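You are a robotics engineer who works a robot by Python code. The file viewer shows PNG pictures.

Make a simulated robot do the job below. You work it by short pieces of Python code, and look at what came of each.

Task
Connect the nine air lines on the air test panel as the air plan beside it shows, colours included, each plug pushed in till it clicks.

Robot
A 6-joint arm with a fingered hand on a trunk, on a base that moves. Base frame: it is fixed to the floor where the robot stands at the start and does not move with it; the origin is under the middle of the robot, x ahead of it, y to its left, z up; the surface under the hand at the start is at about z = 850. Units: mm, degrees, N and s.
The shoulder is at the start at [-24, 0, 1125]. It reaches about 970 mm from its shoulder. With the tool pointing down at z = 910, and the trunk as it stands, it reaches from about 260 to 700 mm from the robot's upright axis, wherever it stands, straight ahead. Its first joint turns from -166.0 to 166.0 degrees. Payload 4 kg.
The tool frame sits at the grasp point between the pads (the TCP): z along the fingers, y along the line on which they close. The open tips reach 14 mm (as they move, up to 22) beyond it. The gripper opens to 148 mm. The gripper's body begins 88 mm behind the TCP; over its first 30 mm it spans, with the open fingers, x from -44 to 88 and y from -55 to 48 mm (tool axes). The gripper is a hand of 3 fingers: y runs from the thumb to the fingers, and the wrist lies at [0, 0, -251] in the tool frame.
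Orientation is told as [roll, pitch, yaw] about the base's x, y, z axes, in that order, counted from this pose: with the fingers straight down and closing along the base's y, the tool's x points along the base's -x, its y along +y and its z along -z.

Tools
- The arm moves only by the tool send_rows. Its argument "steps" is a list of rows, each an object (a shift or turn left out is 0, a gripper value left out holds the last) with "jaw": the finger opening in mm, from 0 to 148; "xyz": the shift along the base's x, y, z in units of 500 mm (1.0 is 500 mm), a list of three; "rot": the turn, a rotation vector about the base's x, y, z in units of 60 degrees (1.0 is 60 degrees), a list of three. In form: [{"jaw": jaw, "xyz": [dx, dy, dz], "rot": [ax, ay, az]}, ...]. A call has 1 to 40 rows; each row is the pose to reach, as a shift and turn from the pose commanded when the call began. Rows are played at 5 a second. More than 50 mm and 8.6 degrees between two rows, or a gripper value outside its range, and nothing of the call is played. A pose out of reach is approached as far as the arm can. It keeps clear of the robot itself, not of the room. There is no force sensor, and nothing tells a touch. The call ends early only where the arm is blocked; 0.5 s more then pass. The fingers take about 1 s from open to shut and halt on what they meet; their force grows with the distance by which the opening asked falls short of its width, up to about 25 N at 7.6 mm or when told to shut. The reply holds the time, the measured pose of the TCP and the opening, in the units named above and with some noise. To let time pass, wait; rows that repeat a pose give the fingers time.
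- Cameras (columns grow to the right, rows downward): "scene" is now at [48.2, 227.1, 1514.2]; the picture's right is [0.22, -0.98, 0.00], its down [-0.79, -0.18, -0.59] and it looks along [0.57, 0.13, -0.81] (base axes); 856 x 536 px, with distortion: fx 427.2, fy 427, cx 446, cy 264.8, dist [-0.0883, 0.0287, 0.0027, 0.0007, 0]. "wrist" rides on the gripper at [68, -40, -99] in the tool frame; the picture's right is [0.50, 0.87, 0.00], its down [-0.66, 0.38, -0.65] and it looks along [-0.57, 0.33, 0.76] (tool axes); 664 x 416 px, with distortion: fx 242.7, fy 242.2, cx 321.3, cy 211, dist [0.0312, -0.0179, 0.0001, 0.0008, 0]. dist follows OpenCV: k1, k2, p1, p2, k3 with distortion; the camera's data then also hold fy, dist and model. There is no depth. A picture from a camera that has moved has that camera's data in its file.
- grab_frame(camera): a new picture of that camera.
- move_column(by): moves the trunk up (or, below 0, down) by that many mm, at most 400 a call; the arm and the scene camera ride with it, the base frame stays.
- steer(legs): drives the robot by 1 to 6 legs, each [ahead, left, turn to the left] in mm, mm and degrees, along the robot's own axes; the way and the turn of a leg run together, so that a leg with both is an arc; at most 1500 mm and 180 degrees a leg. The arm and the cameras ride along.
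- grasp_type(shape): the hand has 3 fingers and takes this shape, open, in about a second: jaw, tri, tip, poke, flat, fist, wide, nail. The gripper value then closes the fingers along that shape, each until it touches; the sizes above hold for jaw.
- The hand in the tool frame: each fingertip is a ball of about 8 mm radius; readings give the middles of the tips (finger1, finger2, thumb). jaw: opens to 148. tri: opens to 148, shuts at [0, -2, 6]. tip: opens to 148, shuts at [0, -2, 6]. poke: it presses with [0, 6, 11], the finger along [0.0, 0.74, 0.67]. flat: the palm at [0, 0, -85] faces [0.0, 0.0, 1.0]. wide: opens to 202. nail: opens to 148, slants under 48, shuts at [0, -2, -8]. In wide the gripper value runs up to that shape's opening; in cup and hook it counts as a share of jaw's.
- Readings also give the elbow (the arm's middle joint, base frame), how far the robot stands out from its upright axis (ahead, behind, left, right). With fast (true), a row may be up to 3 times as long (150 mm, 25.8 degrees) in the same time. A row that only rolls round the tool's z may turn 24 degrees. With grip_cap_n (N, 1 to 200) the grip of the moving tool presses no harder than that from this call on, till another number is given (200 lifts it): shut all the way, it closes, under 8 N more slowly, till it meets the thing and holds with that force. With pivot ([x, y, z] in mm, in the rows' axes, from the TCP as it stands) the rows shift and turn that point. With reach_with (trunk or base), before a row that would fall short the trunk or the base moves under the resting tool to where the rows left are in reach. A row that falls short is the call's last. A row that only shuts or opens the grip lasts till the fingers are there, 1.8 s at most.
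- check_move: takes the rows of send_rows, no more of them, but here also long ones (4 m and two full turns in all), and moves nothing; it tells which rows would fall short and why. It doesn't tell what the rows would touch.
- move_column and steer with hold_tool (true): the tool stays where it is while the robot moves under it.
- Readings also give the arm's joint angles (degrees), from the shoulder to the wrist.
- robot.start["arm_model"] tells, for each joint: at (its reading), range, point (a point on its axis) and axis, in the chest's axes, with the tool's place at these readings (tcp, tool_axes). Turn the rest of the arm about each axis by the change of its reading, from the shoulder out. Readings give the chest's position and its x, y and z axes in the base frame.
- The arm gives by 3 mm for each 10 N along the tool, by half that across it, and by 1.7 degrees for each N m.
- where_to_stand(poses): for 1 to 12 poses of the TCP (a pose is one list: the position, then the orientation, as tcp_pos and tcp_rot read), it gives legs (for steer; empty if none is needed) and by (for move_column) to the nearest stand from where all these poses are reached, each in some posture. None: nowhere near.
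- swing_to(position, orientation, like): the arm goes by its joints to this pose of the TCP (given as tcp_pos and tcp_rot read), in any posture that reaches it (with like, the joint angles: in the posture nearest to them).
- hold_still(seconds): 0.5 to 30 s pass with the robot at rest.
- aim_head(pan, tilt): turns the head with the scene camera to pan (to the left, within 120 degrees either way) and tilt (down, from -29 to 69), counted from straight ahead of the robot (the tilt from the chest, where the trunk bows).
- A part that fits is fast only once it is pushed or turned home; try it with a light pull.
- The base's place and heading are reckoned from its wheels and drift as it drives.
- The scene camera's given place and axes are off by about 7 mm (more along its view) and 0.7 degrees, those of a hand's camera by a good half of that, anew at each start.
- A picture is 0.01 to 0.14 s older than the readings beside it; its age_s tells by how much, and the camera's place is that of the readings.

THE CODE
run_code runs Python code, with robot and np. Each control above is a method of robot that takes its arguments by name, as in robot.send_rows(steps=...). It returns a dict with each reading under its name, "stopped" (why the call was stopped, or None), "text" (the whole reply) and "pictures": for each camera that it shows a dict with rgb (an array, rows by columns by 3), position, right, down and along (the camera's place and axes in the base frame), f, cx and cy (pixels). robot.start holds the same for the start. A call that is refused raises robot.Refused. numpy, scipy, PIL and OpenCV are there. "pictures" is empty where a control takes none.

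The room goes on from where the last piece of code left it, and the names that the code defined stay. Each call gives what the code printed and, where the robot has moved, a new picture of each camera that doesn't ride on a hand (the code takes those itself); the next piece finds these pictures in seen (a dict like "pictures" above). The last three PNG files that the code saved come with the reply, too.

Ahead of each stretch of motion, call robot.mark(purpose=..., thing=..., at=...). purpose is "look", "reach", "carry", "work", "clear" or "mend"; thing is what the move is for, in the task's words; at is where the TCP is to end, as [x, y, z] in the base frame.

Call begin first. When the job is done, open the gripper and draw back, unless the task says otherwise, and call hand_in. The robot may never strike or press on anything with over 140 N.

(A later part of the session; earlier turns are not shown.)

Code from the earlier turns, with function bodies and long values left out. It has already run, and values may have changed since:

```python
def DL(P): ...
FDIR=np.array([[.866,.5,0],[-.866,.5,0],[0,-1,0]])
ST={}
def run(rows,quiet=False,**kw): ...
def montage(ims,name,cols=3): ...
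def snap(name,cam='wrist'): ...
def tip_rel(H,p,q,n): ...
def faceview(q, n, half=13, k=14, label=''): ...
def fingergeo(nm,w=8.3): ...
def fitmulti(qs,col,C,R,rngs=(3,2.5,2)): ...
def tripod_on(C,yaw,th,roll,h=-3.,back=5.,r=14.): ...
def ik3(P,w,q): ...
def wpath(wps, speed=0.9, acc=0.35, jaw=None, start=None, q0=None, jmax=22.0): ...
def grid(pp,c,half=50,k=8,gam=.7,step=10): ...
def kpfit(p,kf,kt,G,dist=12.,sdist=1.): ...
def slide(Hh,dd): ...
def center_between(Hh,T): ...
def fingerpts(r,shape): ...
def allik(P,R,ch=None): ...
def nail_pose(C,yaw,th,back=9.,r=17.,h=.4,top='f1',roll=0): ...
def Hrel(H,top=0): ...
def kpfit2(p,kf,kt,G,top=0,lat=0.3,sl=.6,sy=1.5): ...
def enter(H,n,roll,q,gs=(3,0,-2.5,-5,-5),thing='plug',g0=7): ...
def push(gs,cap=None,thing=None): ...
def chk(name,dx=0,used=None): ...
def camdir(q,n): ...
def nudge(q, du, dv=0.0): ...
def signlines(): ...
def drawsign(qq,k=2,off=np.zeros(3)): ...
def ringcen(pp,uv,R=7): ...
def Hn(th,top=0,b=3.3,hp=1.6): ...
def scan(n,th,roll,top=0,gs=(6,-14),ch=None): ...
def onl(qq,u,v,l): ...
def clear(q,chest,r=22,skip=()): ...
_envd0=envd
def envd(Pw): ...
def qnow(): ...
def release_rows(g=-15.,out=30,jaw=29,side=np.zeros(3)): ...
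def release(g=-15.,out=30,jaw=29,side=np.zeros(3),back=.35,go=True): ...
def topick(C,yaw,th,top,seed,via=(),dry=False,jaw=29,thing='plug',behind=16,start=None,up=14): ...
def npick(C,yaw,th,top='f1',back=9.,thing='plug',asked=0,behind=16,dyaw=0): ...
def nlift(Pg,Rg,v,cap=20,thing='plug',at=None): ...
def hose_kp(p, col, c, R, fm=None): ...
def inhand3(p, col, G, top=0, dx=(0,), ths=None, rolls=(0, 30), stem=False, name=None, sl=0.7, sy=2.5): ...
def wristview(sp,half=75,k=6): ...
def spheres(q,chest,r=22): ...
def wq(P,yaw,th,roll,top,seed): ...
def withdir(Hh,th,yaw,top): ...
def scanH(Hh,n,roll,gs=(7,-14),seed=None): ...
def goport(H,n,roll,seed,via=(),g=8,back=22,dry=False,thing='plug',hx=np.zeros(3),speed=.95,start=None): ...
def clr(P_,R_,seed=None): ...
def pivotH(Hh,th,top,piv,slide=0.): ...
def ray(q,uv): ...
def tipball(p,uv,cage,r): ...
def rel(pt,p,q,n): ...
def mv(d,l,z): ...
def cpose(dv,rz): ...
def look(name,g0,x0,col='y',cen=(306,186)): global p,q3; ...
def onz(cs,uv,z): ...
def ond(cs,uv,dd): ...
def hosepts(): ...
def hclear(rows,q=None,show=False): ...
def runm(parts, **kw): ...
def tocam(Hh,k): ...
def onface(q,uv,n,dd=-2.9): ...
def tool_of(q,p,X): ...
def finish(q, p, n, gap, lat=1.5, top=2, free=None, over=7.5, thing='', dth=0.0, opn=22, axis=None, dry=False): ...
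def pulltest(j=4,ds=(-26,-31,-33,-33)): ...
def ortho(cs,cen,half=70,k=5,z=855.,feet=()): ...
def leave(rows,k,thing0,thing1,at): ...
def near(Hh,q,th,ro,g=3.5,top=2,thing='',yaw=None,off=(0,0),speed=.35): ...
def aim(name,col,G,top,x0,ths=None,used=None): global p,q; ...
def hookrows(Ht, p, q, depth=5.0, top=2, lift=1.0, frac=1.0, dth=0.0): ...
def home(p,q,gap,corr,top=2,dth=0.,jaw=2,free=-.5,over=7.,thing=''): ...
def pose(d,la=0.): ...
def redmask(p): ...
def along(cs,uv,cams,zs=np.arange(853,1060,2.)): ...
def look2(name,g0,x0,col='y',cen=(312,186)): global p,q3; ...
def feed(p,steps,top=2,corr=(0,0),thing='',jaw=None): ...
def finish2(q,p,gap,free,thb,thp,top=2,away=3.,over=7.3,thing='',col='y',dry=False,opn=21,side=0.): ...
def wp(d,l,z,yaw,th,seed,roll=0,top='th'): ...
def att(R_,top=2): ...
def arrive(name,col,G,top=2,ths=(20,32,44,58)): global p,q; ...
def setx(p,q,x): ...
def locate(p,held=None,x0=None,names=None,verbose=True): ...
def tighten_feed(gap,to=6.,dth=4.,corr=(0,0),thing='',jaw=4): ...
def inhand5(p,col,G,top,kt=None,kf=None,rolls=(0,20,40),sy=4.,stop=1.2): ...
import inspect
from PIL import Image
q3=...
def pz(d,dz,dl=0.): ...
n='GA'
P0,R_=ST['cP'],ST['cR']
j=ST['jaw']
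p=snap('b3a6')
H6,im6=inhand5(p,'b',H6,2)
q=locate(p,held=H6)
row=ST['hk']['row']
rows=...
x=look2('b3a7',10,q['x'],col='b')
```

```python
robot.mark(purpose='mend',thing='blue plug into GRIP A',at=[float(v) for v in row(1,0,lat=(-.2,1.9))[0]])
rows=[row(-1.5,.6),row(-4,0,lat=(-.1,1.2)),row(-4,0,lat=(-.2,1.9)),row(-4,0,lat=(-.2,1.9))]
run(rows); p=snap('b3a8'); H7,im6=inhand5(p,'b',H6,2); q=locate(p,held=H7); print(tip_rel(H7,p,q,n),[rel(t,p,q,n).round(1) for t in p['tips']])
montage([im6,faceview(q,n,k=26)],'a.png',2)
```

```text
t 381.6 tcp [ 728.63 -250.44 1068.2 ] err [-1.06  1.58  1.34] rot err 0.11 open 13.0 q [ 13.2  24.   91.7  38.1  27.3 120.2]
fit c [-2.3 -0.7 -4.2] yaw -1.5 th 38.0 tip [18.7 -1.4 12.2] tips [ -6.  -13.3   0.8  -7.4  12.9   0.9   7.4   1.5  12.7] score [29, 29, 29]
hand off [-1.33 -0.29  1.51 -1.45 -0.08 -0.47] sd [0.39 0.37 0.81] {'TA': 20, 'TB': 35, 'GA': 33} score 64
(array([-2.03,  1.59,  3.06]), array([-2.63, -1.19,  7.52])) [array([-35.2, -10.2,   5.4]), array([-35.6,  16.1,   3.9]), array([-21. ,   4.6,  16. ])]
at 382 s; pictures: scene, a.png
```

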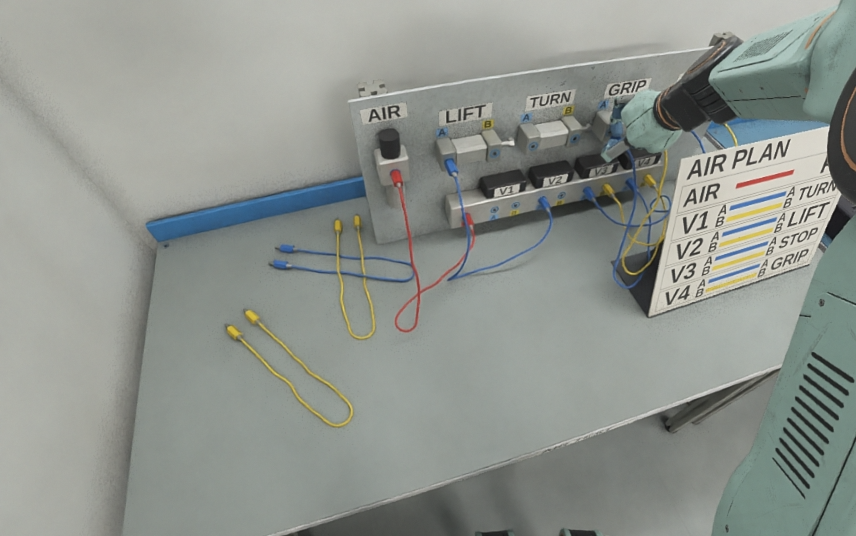

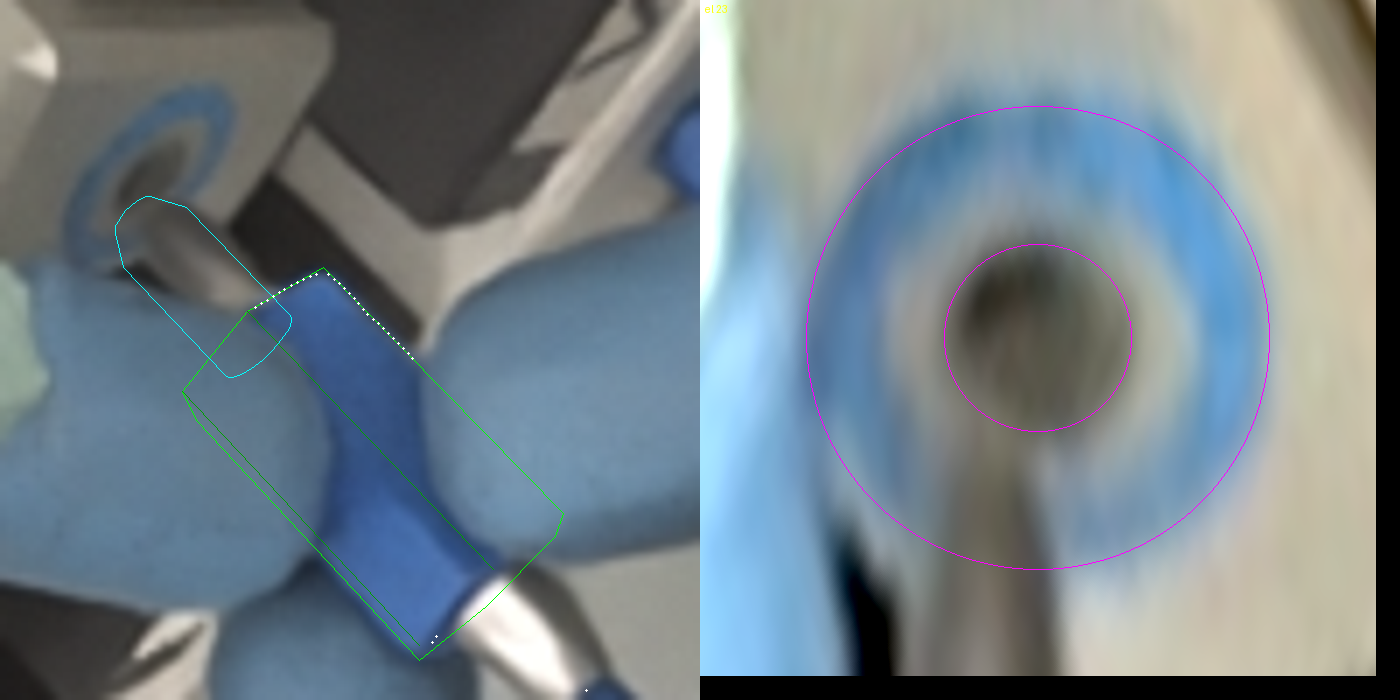

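```python
H7b,im7=inhand5(p,'b',H7,2,kt=np.array([292.2,170.8])); print(tip_rel(H7b,p,q,n))
montage([im7,grid(p,(296,172),half=22,k=16)],'a.png',2)
print(DL(camdir(q,n)))
```

```text
fit c [-2.5 -0.8 -4.1] yaw -0.3 th 40.5 tip [17.8 -0.9 13.3] tips [ -6.3 -13.2   0.6  -7.1  13.1   1.    6.8   1.2  13.3] score [29, 29, 29]
(array([-2.13,  1.99,  1.61]), array([-1.62, -3.83,  3.45]))
[-0.   -0.46  0.89]
at 382 s; pictures: a.png
```

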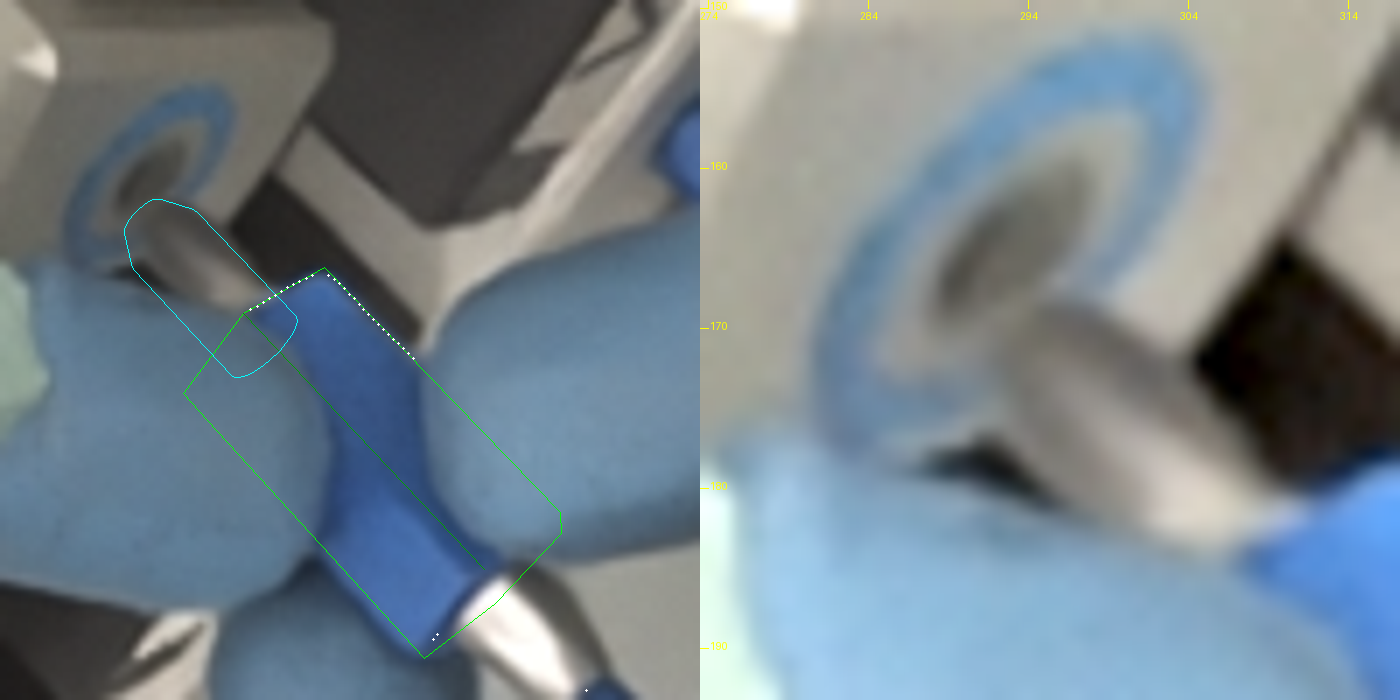

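```python
P0,R_=ST['cP'],ST['cR']; j=ST['jaw']
run([(P0+mv(.7,-1.7,-.8),R_,j)]*2); p=snap('b3a9'); H8,im6=inhand5(p,'b',H7b,2); q=locate(p,held=H8); print(tip_rel(H8,p,q,n),tip_rel(H7b,p,q,n),[rel(t,p,q,n).round(1) for t in p['tips']])
montage([grid(p,(296,172),half=22,k=16),faceview(q,n,k=26)],'a.png',2)
```

```text
t 382.2 tcp [ 730.21 -253.53 1067.8 ] err [-0.18  0.2   1.74] rot err 0.11 open 13.0 q [ 13.4  24.2  91.4  38.   27.5 120.2]
fit c [-2.6 -0.8 -3.8] yaw -0.7 th 43.3 tip [16.8 -1.2 14.5] tips [ -6.3 -13.1   0.6  -7.4  13.2   0.8   6.1   1.4  13.8] score [27, 27, 27]
hand off [-1.36 -0.21  1.71 -1.23 -0.   -0.33] sd [0.44 0.41 0.94] {'TA': 16, 'TB': 37, 'GA': 27} score 57
(array([-1.48,  0.01, -0.48]), array([-2.13, -6.54, -5.04])) (array([-1.44,  0.41,  1.  ]), array([-1.46, -3.85,  3.68])) [array([-34.4, -11.8,   4.7]), array([-35. ,  14.4,   3.4]), array([-20.3,   3. ,  15.4])]
at 382 s; pictures: scene, a.png
```

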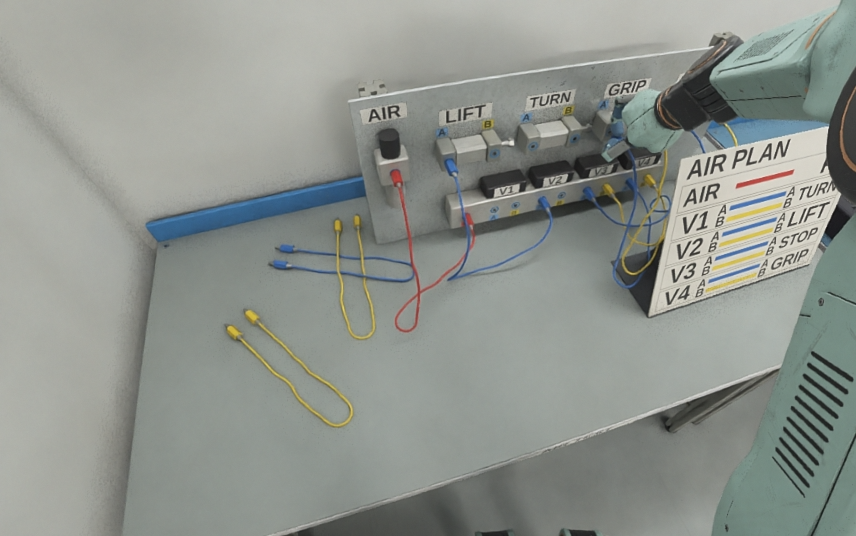

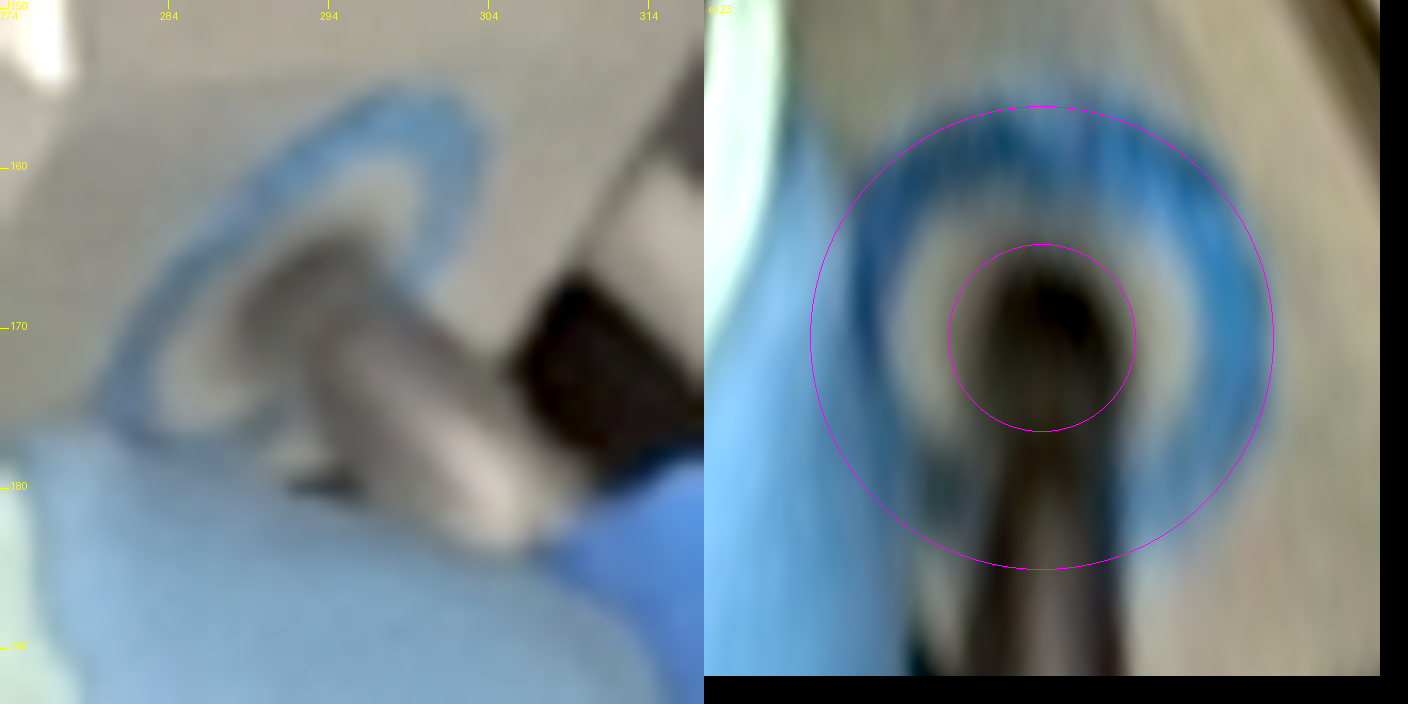

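```python
P0,R_=ST['cP'],ST['cR']; j=ST['jaw']
rows=[(P0+mv(*v),R_,j) for v in [(1.6,.1,0),(3.2,.1,0),(4.4,0,-.5),(5.4,-.3,-1.5),(6,-.6,-2.3),(6,-.6,-2.3)]]
robot.mark(purpose='work',thing='blue plug into GRIP A',at=[float(v) for v in rows[-1][0]])
run(rows); x=look2('b3a10',10,q['x'],col='b'); print(x)
```

```text
t 383.9 tcp [ 732.85 -253.07 1067.6 ] err [-3.54  1.32  3.84] rot err 0.11 open 13.1 q [ 13.2  24.9  90.6  37.6  27.6 120.8]
GA gap 12.9 yaw -3.3 pitch -0.2 roll 17 score 29 rings {'TA': 18, 'TB': 25, 'GA': 23, 'GB': 9} hand off [-4.44  0.09  2.33]
[array([-31.5, -12.2,   3. ]), array([-32.1,  14.1,   1.7]), array([-17.4,   2.6,  13.8])]
[12.85 -3.31 -0.21 17.11 -0.2  -0.06]
at 384 s; pictures: scene, a.png
```

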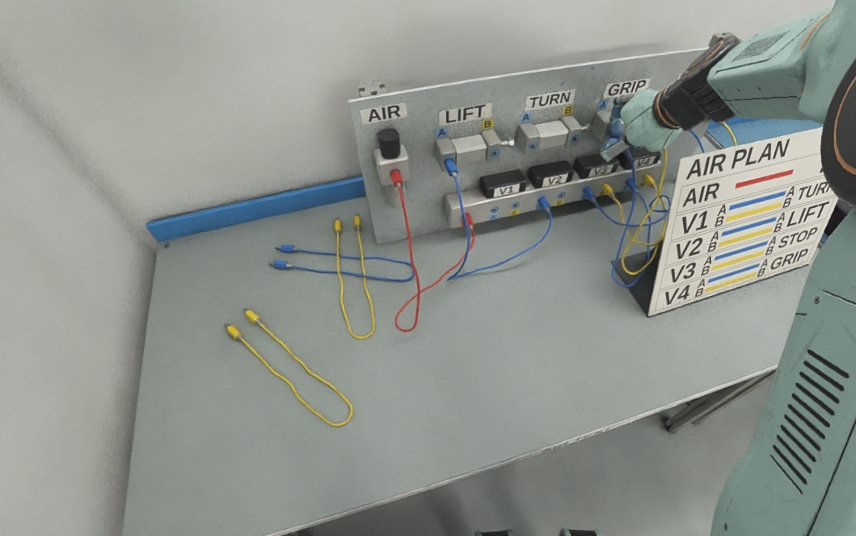

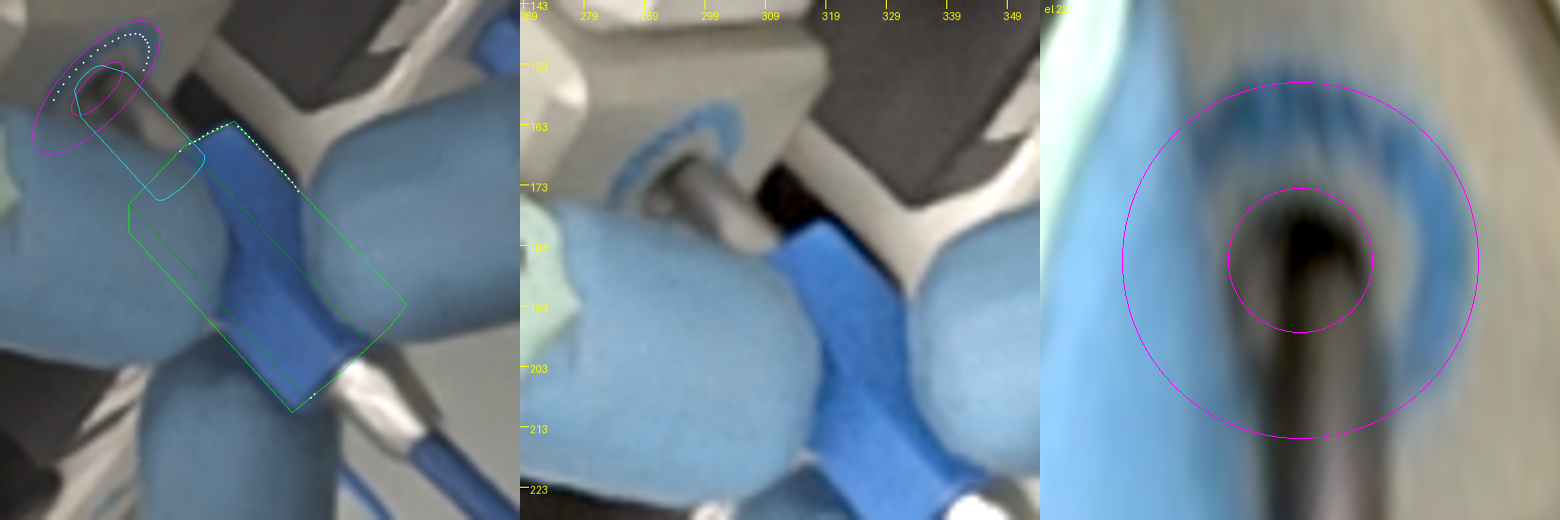

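```python
run([(ST['cP'],ST['cR'],4)],quiet=True,grip_cap_n=200)
feed(p,[(0,3),(.7,5.5),(1.5,7)],corr=(-.2,-.4),thing='blue plug into GRIP A')
x=look2('b3a11',10,q['x'],col='b'); print(x)
```

```text
[(-3, 'cyl', 'fing1t'), (19, 'sign', 'hand-150'), (31, 'plugs', 'fing4a'), (37, 'panel', 'fing2t')]
t 385.6 tcp [ 733.28 -253.72 1067.7 ] err [-4.89  0.82  2.96] rot err 0.14 open 12.4 q [14.5 23.9 95.8 60.2 23.5 98.3]
[ 13.9   8.  -10.1 -12.4   7.2  -9.5   0.1  -8.9 -11.5]
GA gap 11.9 yaw -5.8 pitch 3.4 roll 19 score 24 rings {'TA': 20, 'TB': 43, 'GA': 27, 'GB': 12} hand off [-5.23 -0.47  3.52]
[array([-32.6, -12.9,   4.1]), array([-31.3,  13.3,   2.6]), array([-21.2,   1.5,  15.9])]
[11.86 -5.8   3.37 19.3  -0.3  -0.11]
at 386 s; pictures: scene, a.png
```

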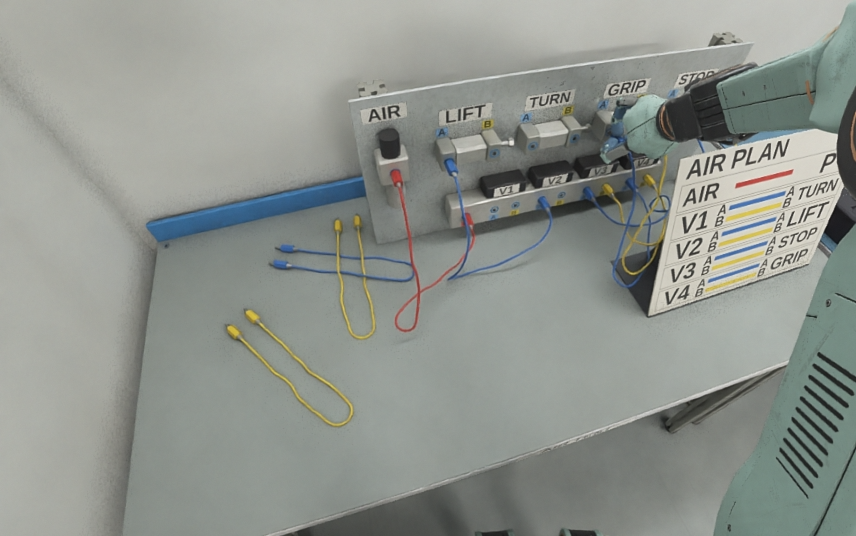

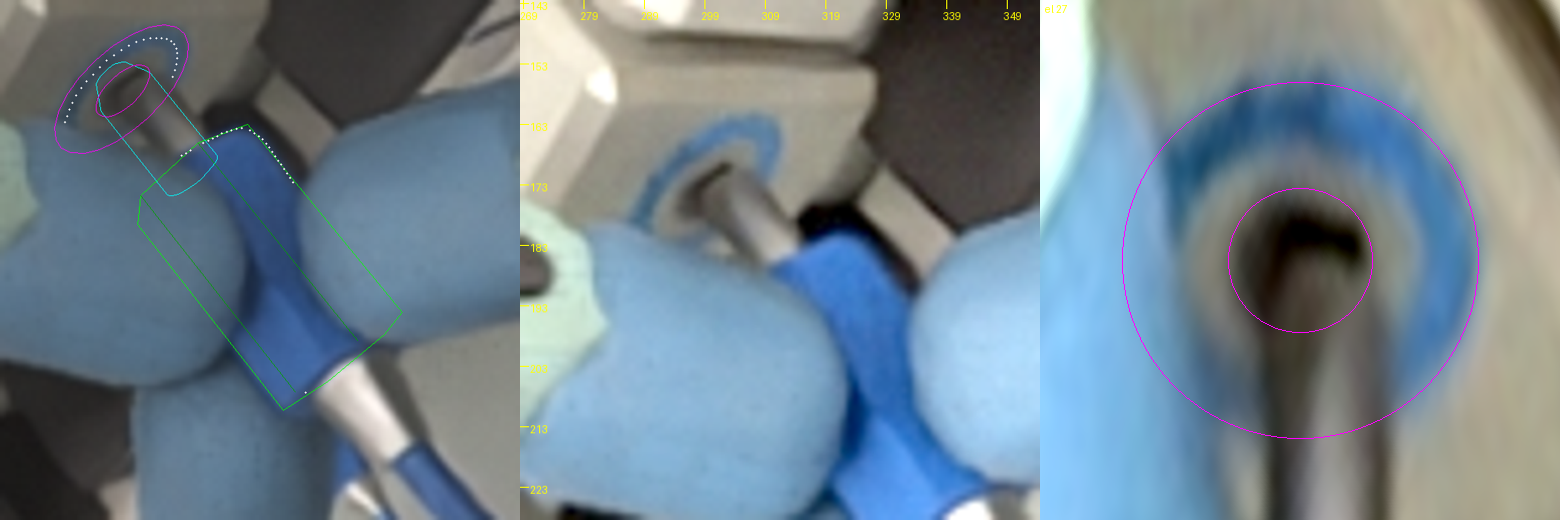

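```python
P0,R_=ST['cP'],ST['cR']; j=ST['jaw']
rows=[(P0+mv(*v),R_,j) for v in [(-.7,-.4,-1.2),(-.7,-.9,-2.4),(-.3,-1.1,-3.),(-.3,-1.1,-3.)]]
run(rows); x=look2('b3a12',10,q['x'],col='b'); print(x)
```

```text
t 386.7 tcp [ 733.44 -253.88 1065.8 ] err [-4.42  1.76  4.06] rot err 0.03 open 13.2 q [14.6 24.1 95.9 61.5 23.3 96.9]
GA gap 12.7 yaw -3.1 pitch 4.4 roll 19 score 26 rings {'TA': 16, 'TB': 48, 'GA': 27, 'GB': 12} hand off [-4.91  0.22  4.2 ]
[array([-31.3, -13.9,   1.3]), array([-31.4,  12.9,   0.2]), array([-21.2,   1.1,  13.5])]
[12.69 -3.13  4.4  18.97 -0.24 -0.08]
at 387 s; pictures: scene, a.png
```

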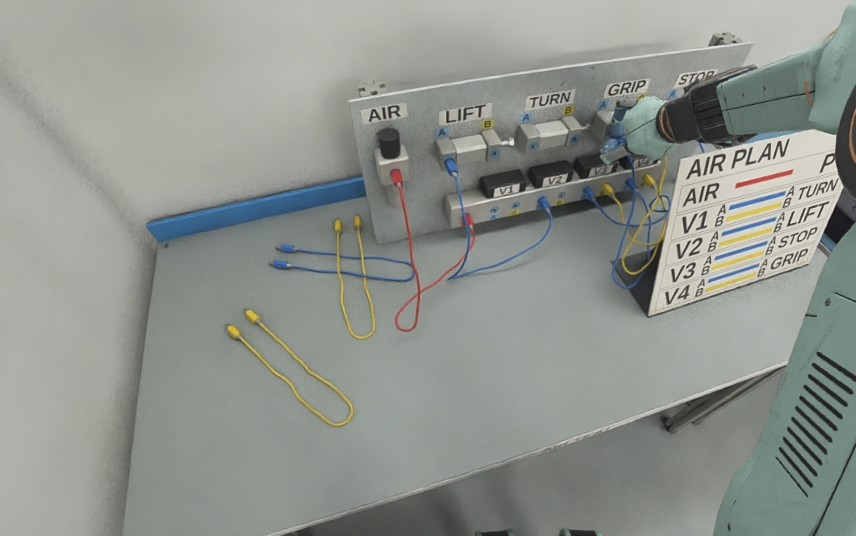

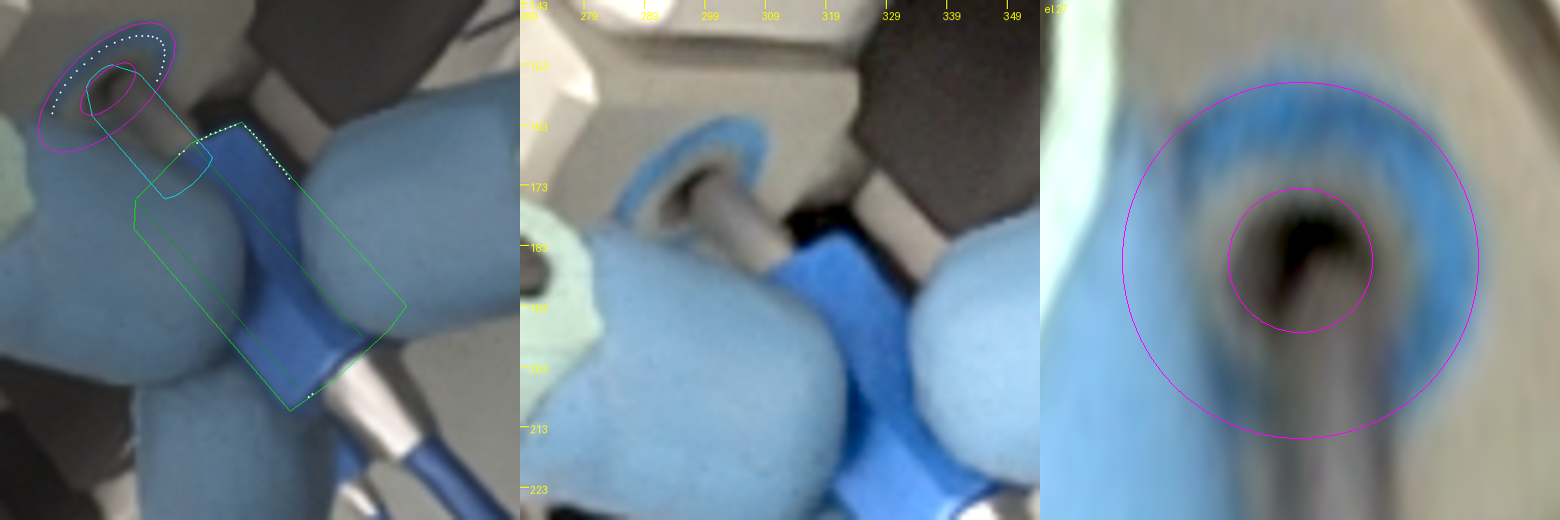

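```python
G0=withdir(H7b,44,0,2)
H9,im9=inhand5(p,'b',G0,2,stop=1.2); print(tip_rel(H9,p,q3,n))
montage([im9,grid(p,(305,180),half=25,k=14)],'a.png',2)
s=seen['scene']; Image.fromarray(s['rgb'][95:175,575:675]).resize((1200,960),Image.BICUBIC).save('b.png')
```

```text
fit c [-4.3 -0.7 -5.5] yaw -1.5 th 46.2 tip [14.2 -1.4 13.8] tips [ -4.2 -13.8   0.5  -5.2  13.    0.3   4.8   1.2  13.6] score [23, 23, 23]
(array([ 0.08, -1.58, -0.83]), array([-2.62, -2.2 , -2.37]))
at 387 s; pictures: a.png, b.png
```

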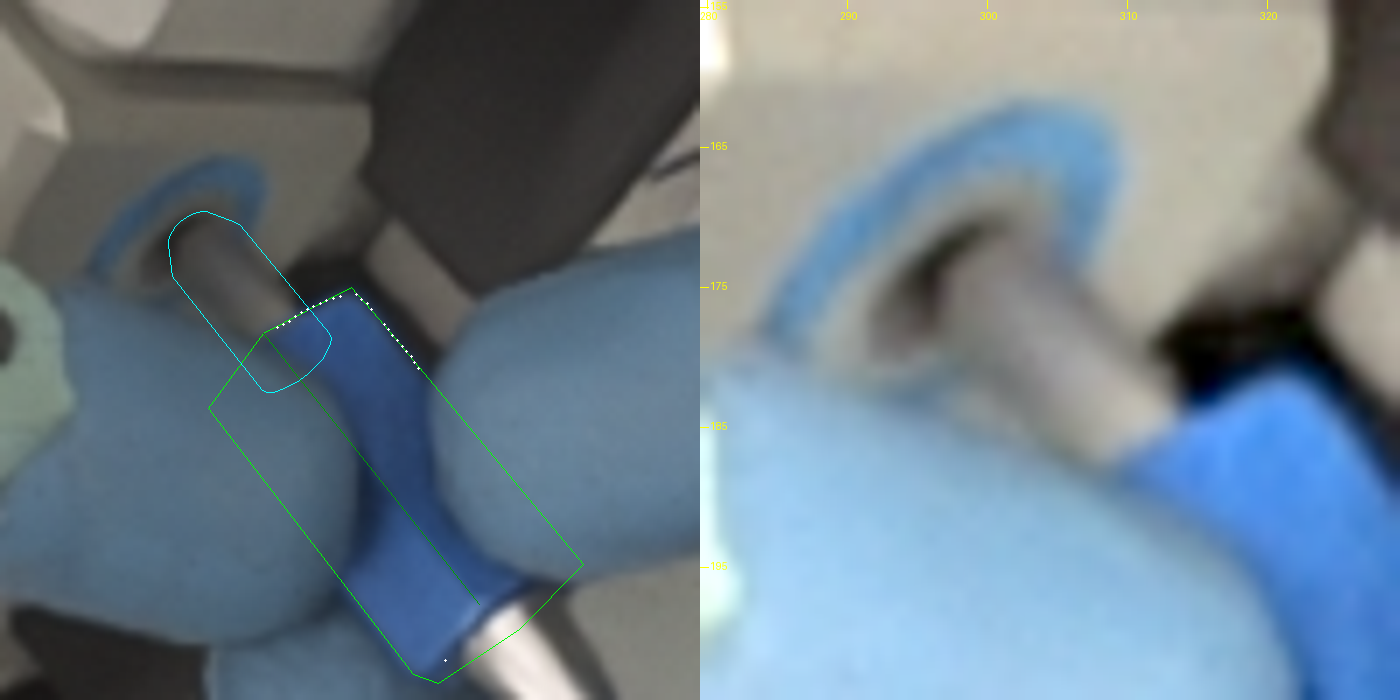

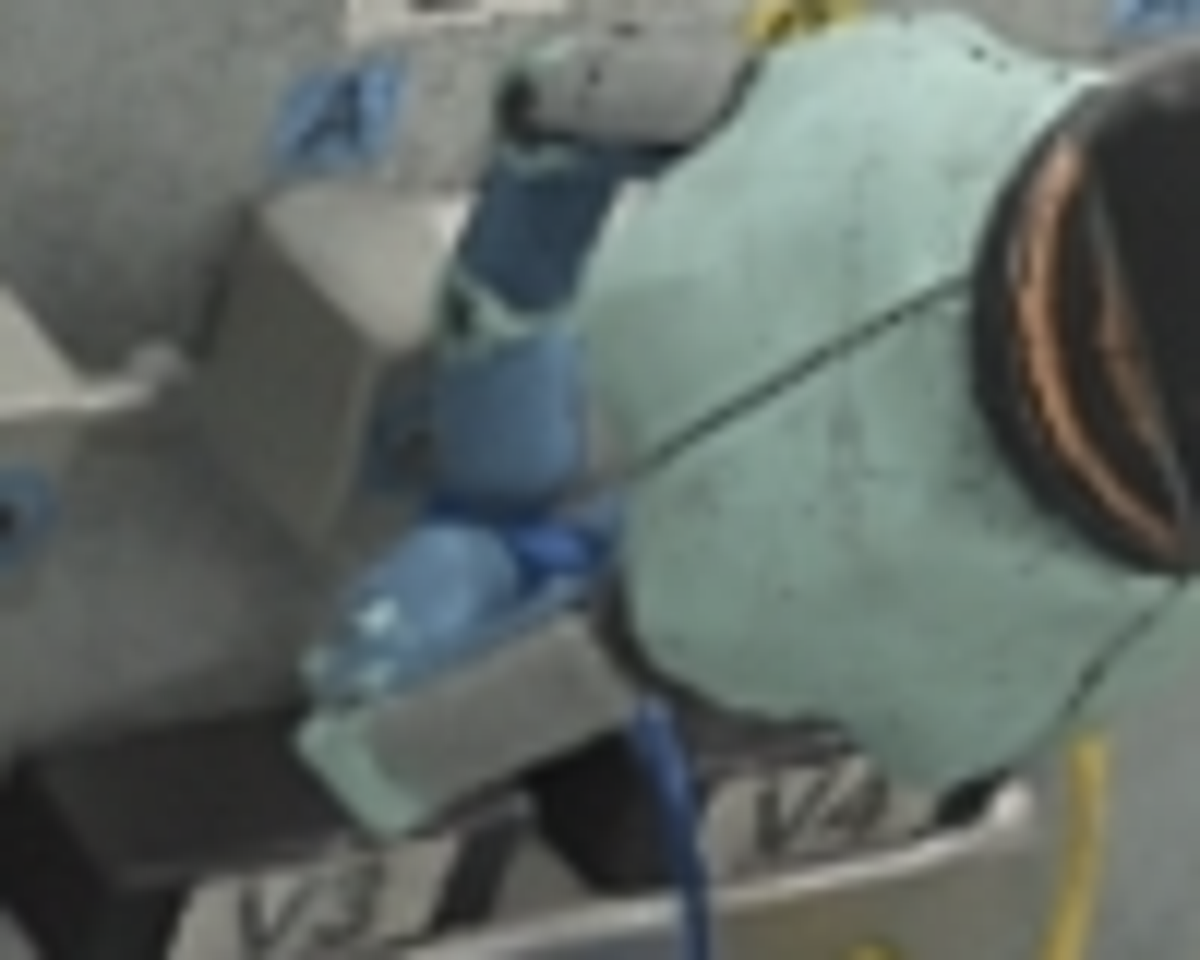

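```python
P0,R_=ST['cP'],ST['cR']; j=ST['jaw']
robot.mark(purpose='mend',thing='blue plug into GRIP A',at=[float(v) for v in P0+mv(1,1.6,3)])
rows=[(P0+mv(*v),R_,j) for v in [(-3,.5,1.8),(-5.3,1.6,3.),(-5.3,1.6,3.)]]
run(rows); p=snap('b3a13'); H10,im6=inhand5(p,'b',H9,2); q=locate(p,held=H10); print(tip_rel(H10,p,q,n),[rel(t,p,q,n).round(1) for t in p['tips']])
montage([im6.resize((520,520)),grid(p,(303,176),half=22,k=12),faceview(q,n,k=20)],'a.png',3)
```

```text
t 387.5 tcp [ 730.96 -252.4  1067.5 ] err [-1.6   1.58  2.76] rot err 0.1 open 12.6 q [14.6 23.5 96.7 61.7 23.2 96.7]
fit c [-3.7 -0.5 -5. ] yaw -1.0 th 54.5 tip [11.8 -1.  16.7] tips [ -5.  -12.2   0.5  -4.7  12.2   0.2   1.7   1.2  13.6] score [24, 24, 24]
hand off [-1.38  0.02  2.07 -0.74 -0.02 -0.52] sd [0.12 0.1  0.25] {'TA': 16, 'TB': 48, 'GA': 27, 'GB': 11} score 78
(array([-1.4 ,  0.03, -3.79]), array([ -2.87, -10.58,  -3.41])) [array([-32.8, -10.6,   3. ]), array([-31.8,  13.8,   1.6]), array([-23.4,   2.9,  14.1])]
at 388 s; pictures: scene, a.png
```

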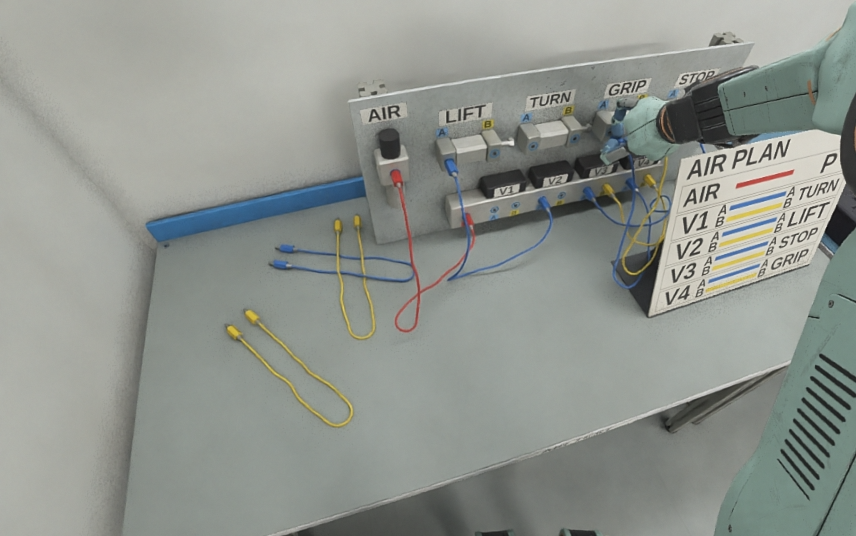

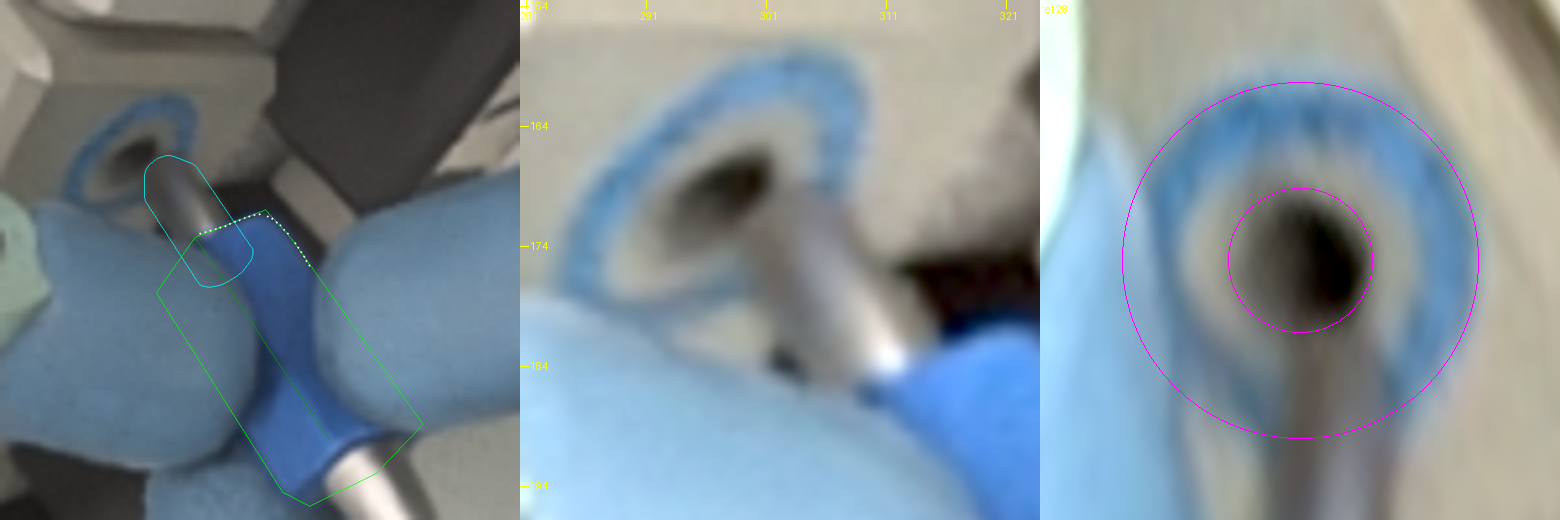

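```python
run([(ST['cP']+mv(-.5,-.5,-1),ST['cR'],7.5)]*2,grip_cap_n=15); print(ST['tips'].ravel())
p=snap('b3a14'); H10,im6=inhand5(p,'b',H9,2); q=locate(p,held=H10); print(tip_rel(H10,p,q,n),[rel(t,p,q,n).round(1) for t in p['tips']])
montage([im6.resize((520,520)),grid(p,(303,176),half=22,k=12),faceview(q,n,k=20)],'a.png',3)
```

```text
t 388.4 tcp [ 731.63 -252.28 1065.8 ] err [-0.44  2.19  2.06] rot err 0.1 open 12.7 q [14.7 23.6 96.6 62.  23.3 96.3]
[ 12.6   6.6  -9.4 -12.7   5.7  -9.4   0.1 -13.   -8.4]
fit c [-3.8 -0.1 -4.3] yaw -4.8 th 46.4 tip [14.6 -2.3 15. ] tips [ -4.6 -12.8   2.6  -6.1  12.4   1.    8.6   2.   14.8] score [22, 22, 22]
hand off [-1.19 -0.53  2.07 -0.71  0.08 -0.51] sd [0.14 0.11 0.3 ] {'TA': 18, 'TB': 45, 'GA': 20, 'GB': 12} score 65
(array([-0.89, -2.11, -1.62]), array([-6.08, -2.39, -0.97])) [array([-33.1, -11.6,   2. ]), array([-32.2,  13.7,   1. ]), array([-18.1,   1.4,  14. ])]
at 388 s; pictures: scene, a.png
```

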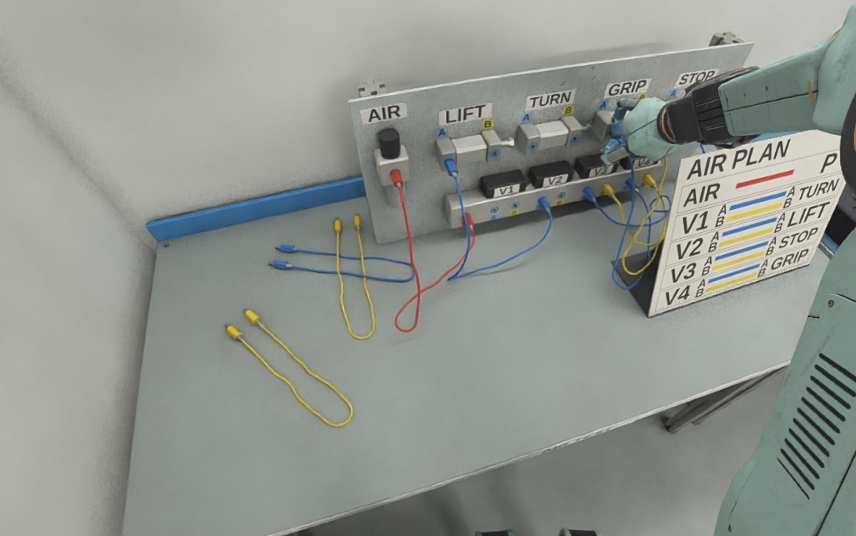

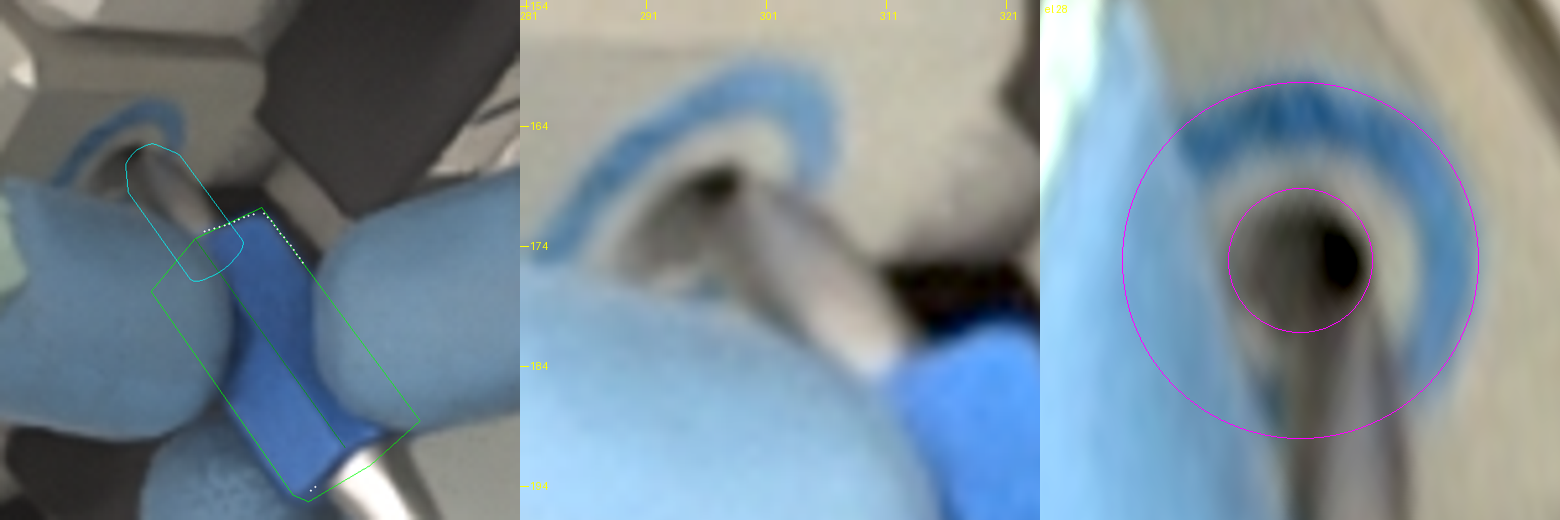

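```python
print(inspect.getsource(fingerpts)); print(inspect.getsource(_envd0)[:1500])
for r in (13.,10.3,9): print(r,[rel(FDIR[2]*rr+[0,0,z],p,q,n).round(1).tolist()+[rad] for rr,z,rad in fingerpts(r,'nail')[:5]])
Image.fromarray(p['rgb'][110:260,220:400]).resize((1260,1050),Image.BICUBIC).save('a.png')
```

```text
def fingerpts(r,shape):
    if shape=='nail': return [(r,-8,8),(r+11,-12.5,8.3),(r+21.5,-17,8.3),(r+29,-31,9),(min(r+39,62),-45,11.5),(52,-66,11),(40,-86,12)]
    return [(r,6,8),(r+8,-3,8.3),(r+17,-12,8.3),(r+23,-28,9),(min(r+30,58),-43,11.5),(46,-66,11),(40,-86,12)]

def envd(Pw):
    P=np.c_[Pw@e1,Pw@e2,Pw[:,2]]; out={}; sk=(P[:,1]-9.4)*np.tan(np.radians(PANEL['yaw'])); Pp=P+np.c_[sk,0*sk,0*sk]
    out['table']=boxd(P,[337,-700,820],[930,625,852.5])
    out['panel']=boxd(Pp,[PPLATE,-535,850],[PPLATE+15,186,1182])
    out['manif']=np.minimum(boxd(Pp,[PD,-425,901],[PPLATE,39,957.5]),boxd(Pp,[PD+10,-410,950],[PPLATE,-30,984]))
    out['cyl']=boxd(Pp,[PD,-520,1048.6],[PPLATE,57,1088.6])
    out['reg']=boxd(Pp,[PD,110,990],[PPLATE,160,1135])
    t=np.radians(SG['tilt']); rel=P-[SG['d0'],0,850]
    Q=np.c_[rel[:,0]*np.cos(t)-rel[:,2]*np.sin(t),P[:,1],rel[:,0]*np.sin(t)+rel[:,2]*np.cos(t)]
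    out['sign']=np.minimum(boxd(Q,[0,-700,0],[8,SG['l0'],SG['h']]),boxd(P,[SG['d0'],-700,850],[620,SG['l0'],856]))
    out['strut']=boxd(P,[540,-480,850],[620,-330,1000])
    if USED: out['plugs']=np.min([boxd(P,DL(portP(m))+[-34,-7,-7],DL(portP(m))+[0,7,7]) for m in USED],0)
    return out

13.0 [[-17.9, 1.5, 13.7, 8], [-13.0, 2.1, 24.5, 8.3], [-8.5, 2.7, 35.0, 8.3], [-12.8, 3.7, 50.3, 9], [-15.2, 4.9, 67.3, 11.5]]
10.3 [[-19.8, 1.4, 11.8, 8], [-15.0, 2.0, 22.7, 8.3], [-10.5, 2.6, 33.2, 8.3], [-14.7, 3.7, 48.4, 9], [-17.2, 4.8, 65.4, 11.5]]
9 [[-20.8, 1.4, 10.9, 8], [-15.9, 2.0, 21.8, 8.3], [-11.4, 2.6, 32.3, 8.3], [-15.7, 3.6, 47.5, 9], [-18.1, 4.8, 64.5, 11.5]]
at 388 s; pictures: a.png
```

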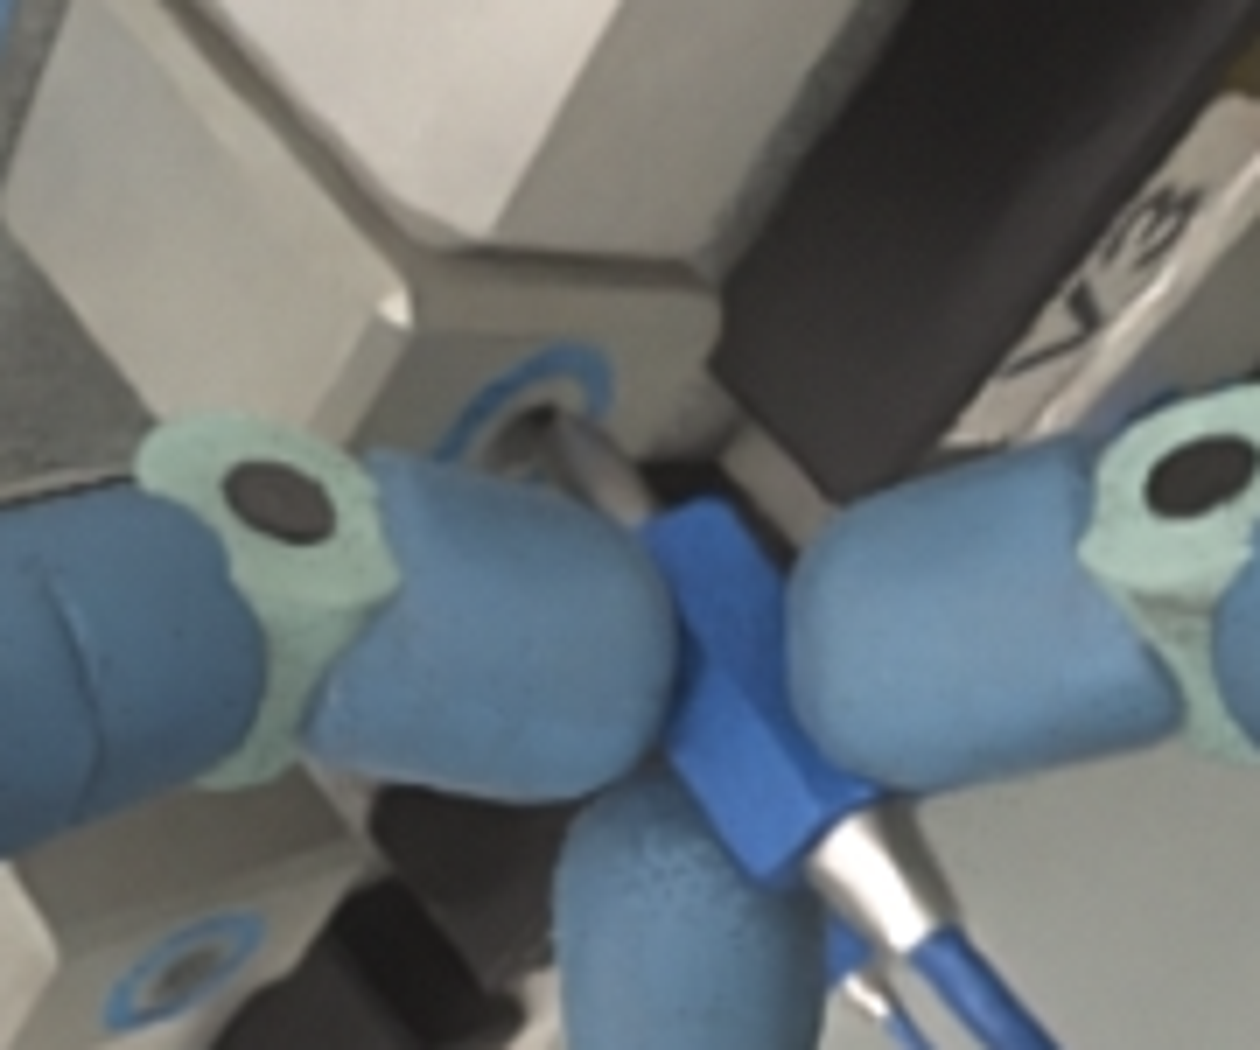

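```python
P0,R_=ST['cP'],ST['cR']; j=ST['jaw']
run([(P0+mv(-1,1.2,.8),R_,j),(P0+mv(-.3,2.1,1.5),R_,j),(P0+mv(-.3,2.1,1.5),R_,j)])
p=snap('b3a15'); H11,im6=inhand5(p,'b',H10,2); q=locate(p,held=H11); print(tip_rel(H11,p,q,n),[rel(t,p,q,n).round(1) for t in p['tips']])
montage([im6.resize((520,520)),grid(p,(303,176),half=22,k=12),faceview(q,n,k=20)],'a.png',3)
```

```text
t 389.1 tcp [ 730.94 -251.45 1066.5 ] err [-0.83  0.92  1.26] rot err 0.1 open 12.6 q [14.5 23.3 96.9 61.8 23.1 96.7]
fit c [-2.9 -0.3 -5.6] yaw -5.0 th 42.3 tip [16.8 -2.6 12.3] tips [ -4.2 -12.6   1.3  -5.8  12.6  -0.1   9.8   2.1  12.6] score [25, 25, 25]
hand off [-1.48 -0.6   2.7  -1.08  0.08 -0.71] sd [0.45 0.35 0.75] {'TA': 26, 'TB': 46, 'GA': 28} score 75
(array([-1.74, -0.28,  4.  ]), array([-6.2 ,  1.66, 13.24])) [array([-33.8,  -9.5,   4.3]), array([-32.8,  15.7,   3.1]), array([-18.7,   3.5,  16.2])]
at 389 s; pictures: scene, a.png
```

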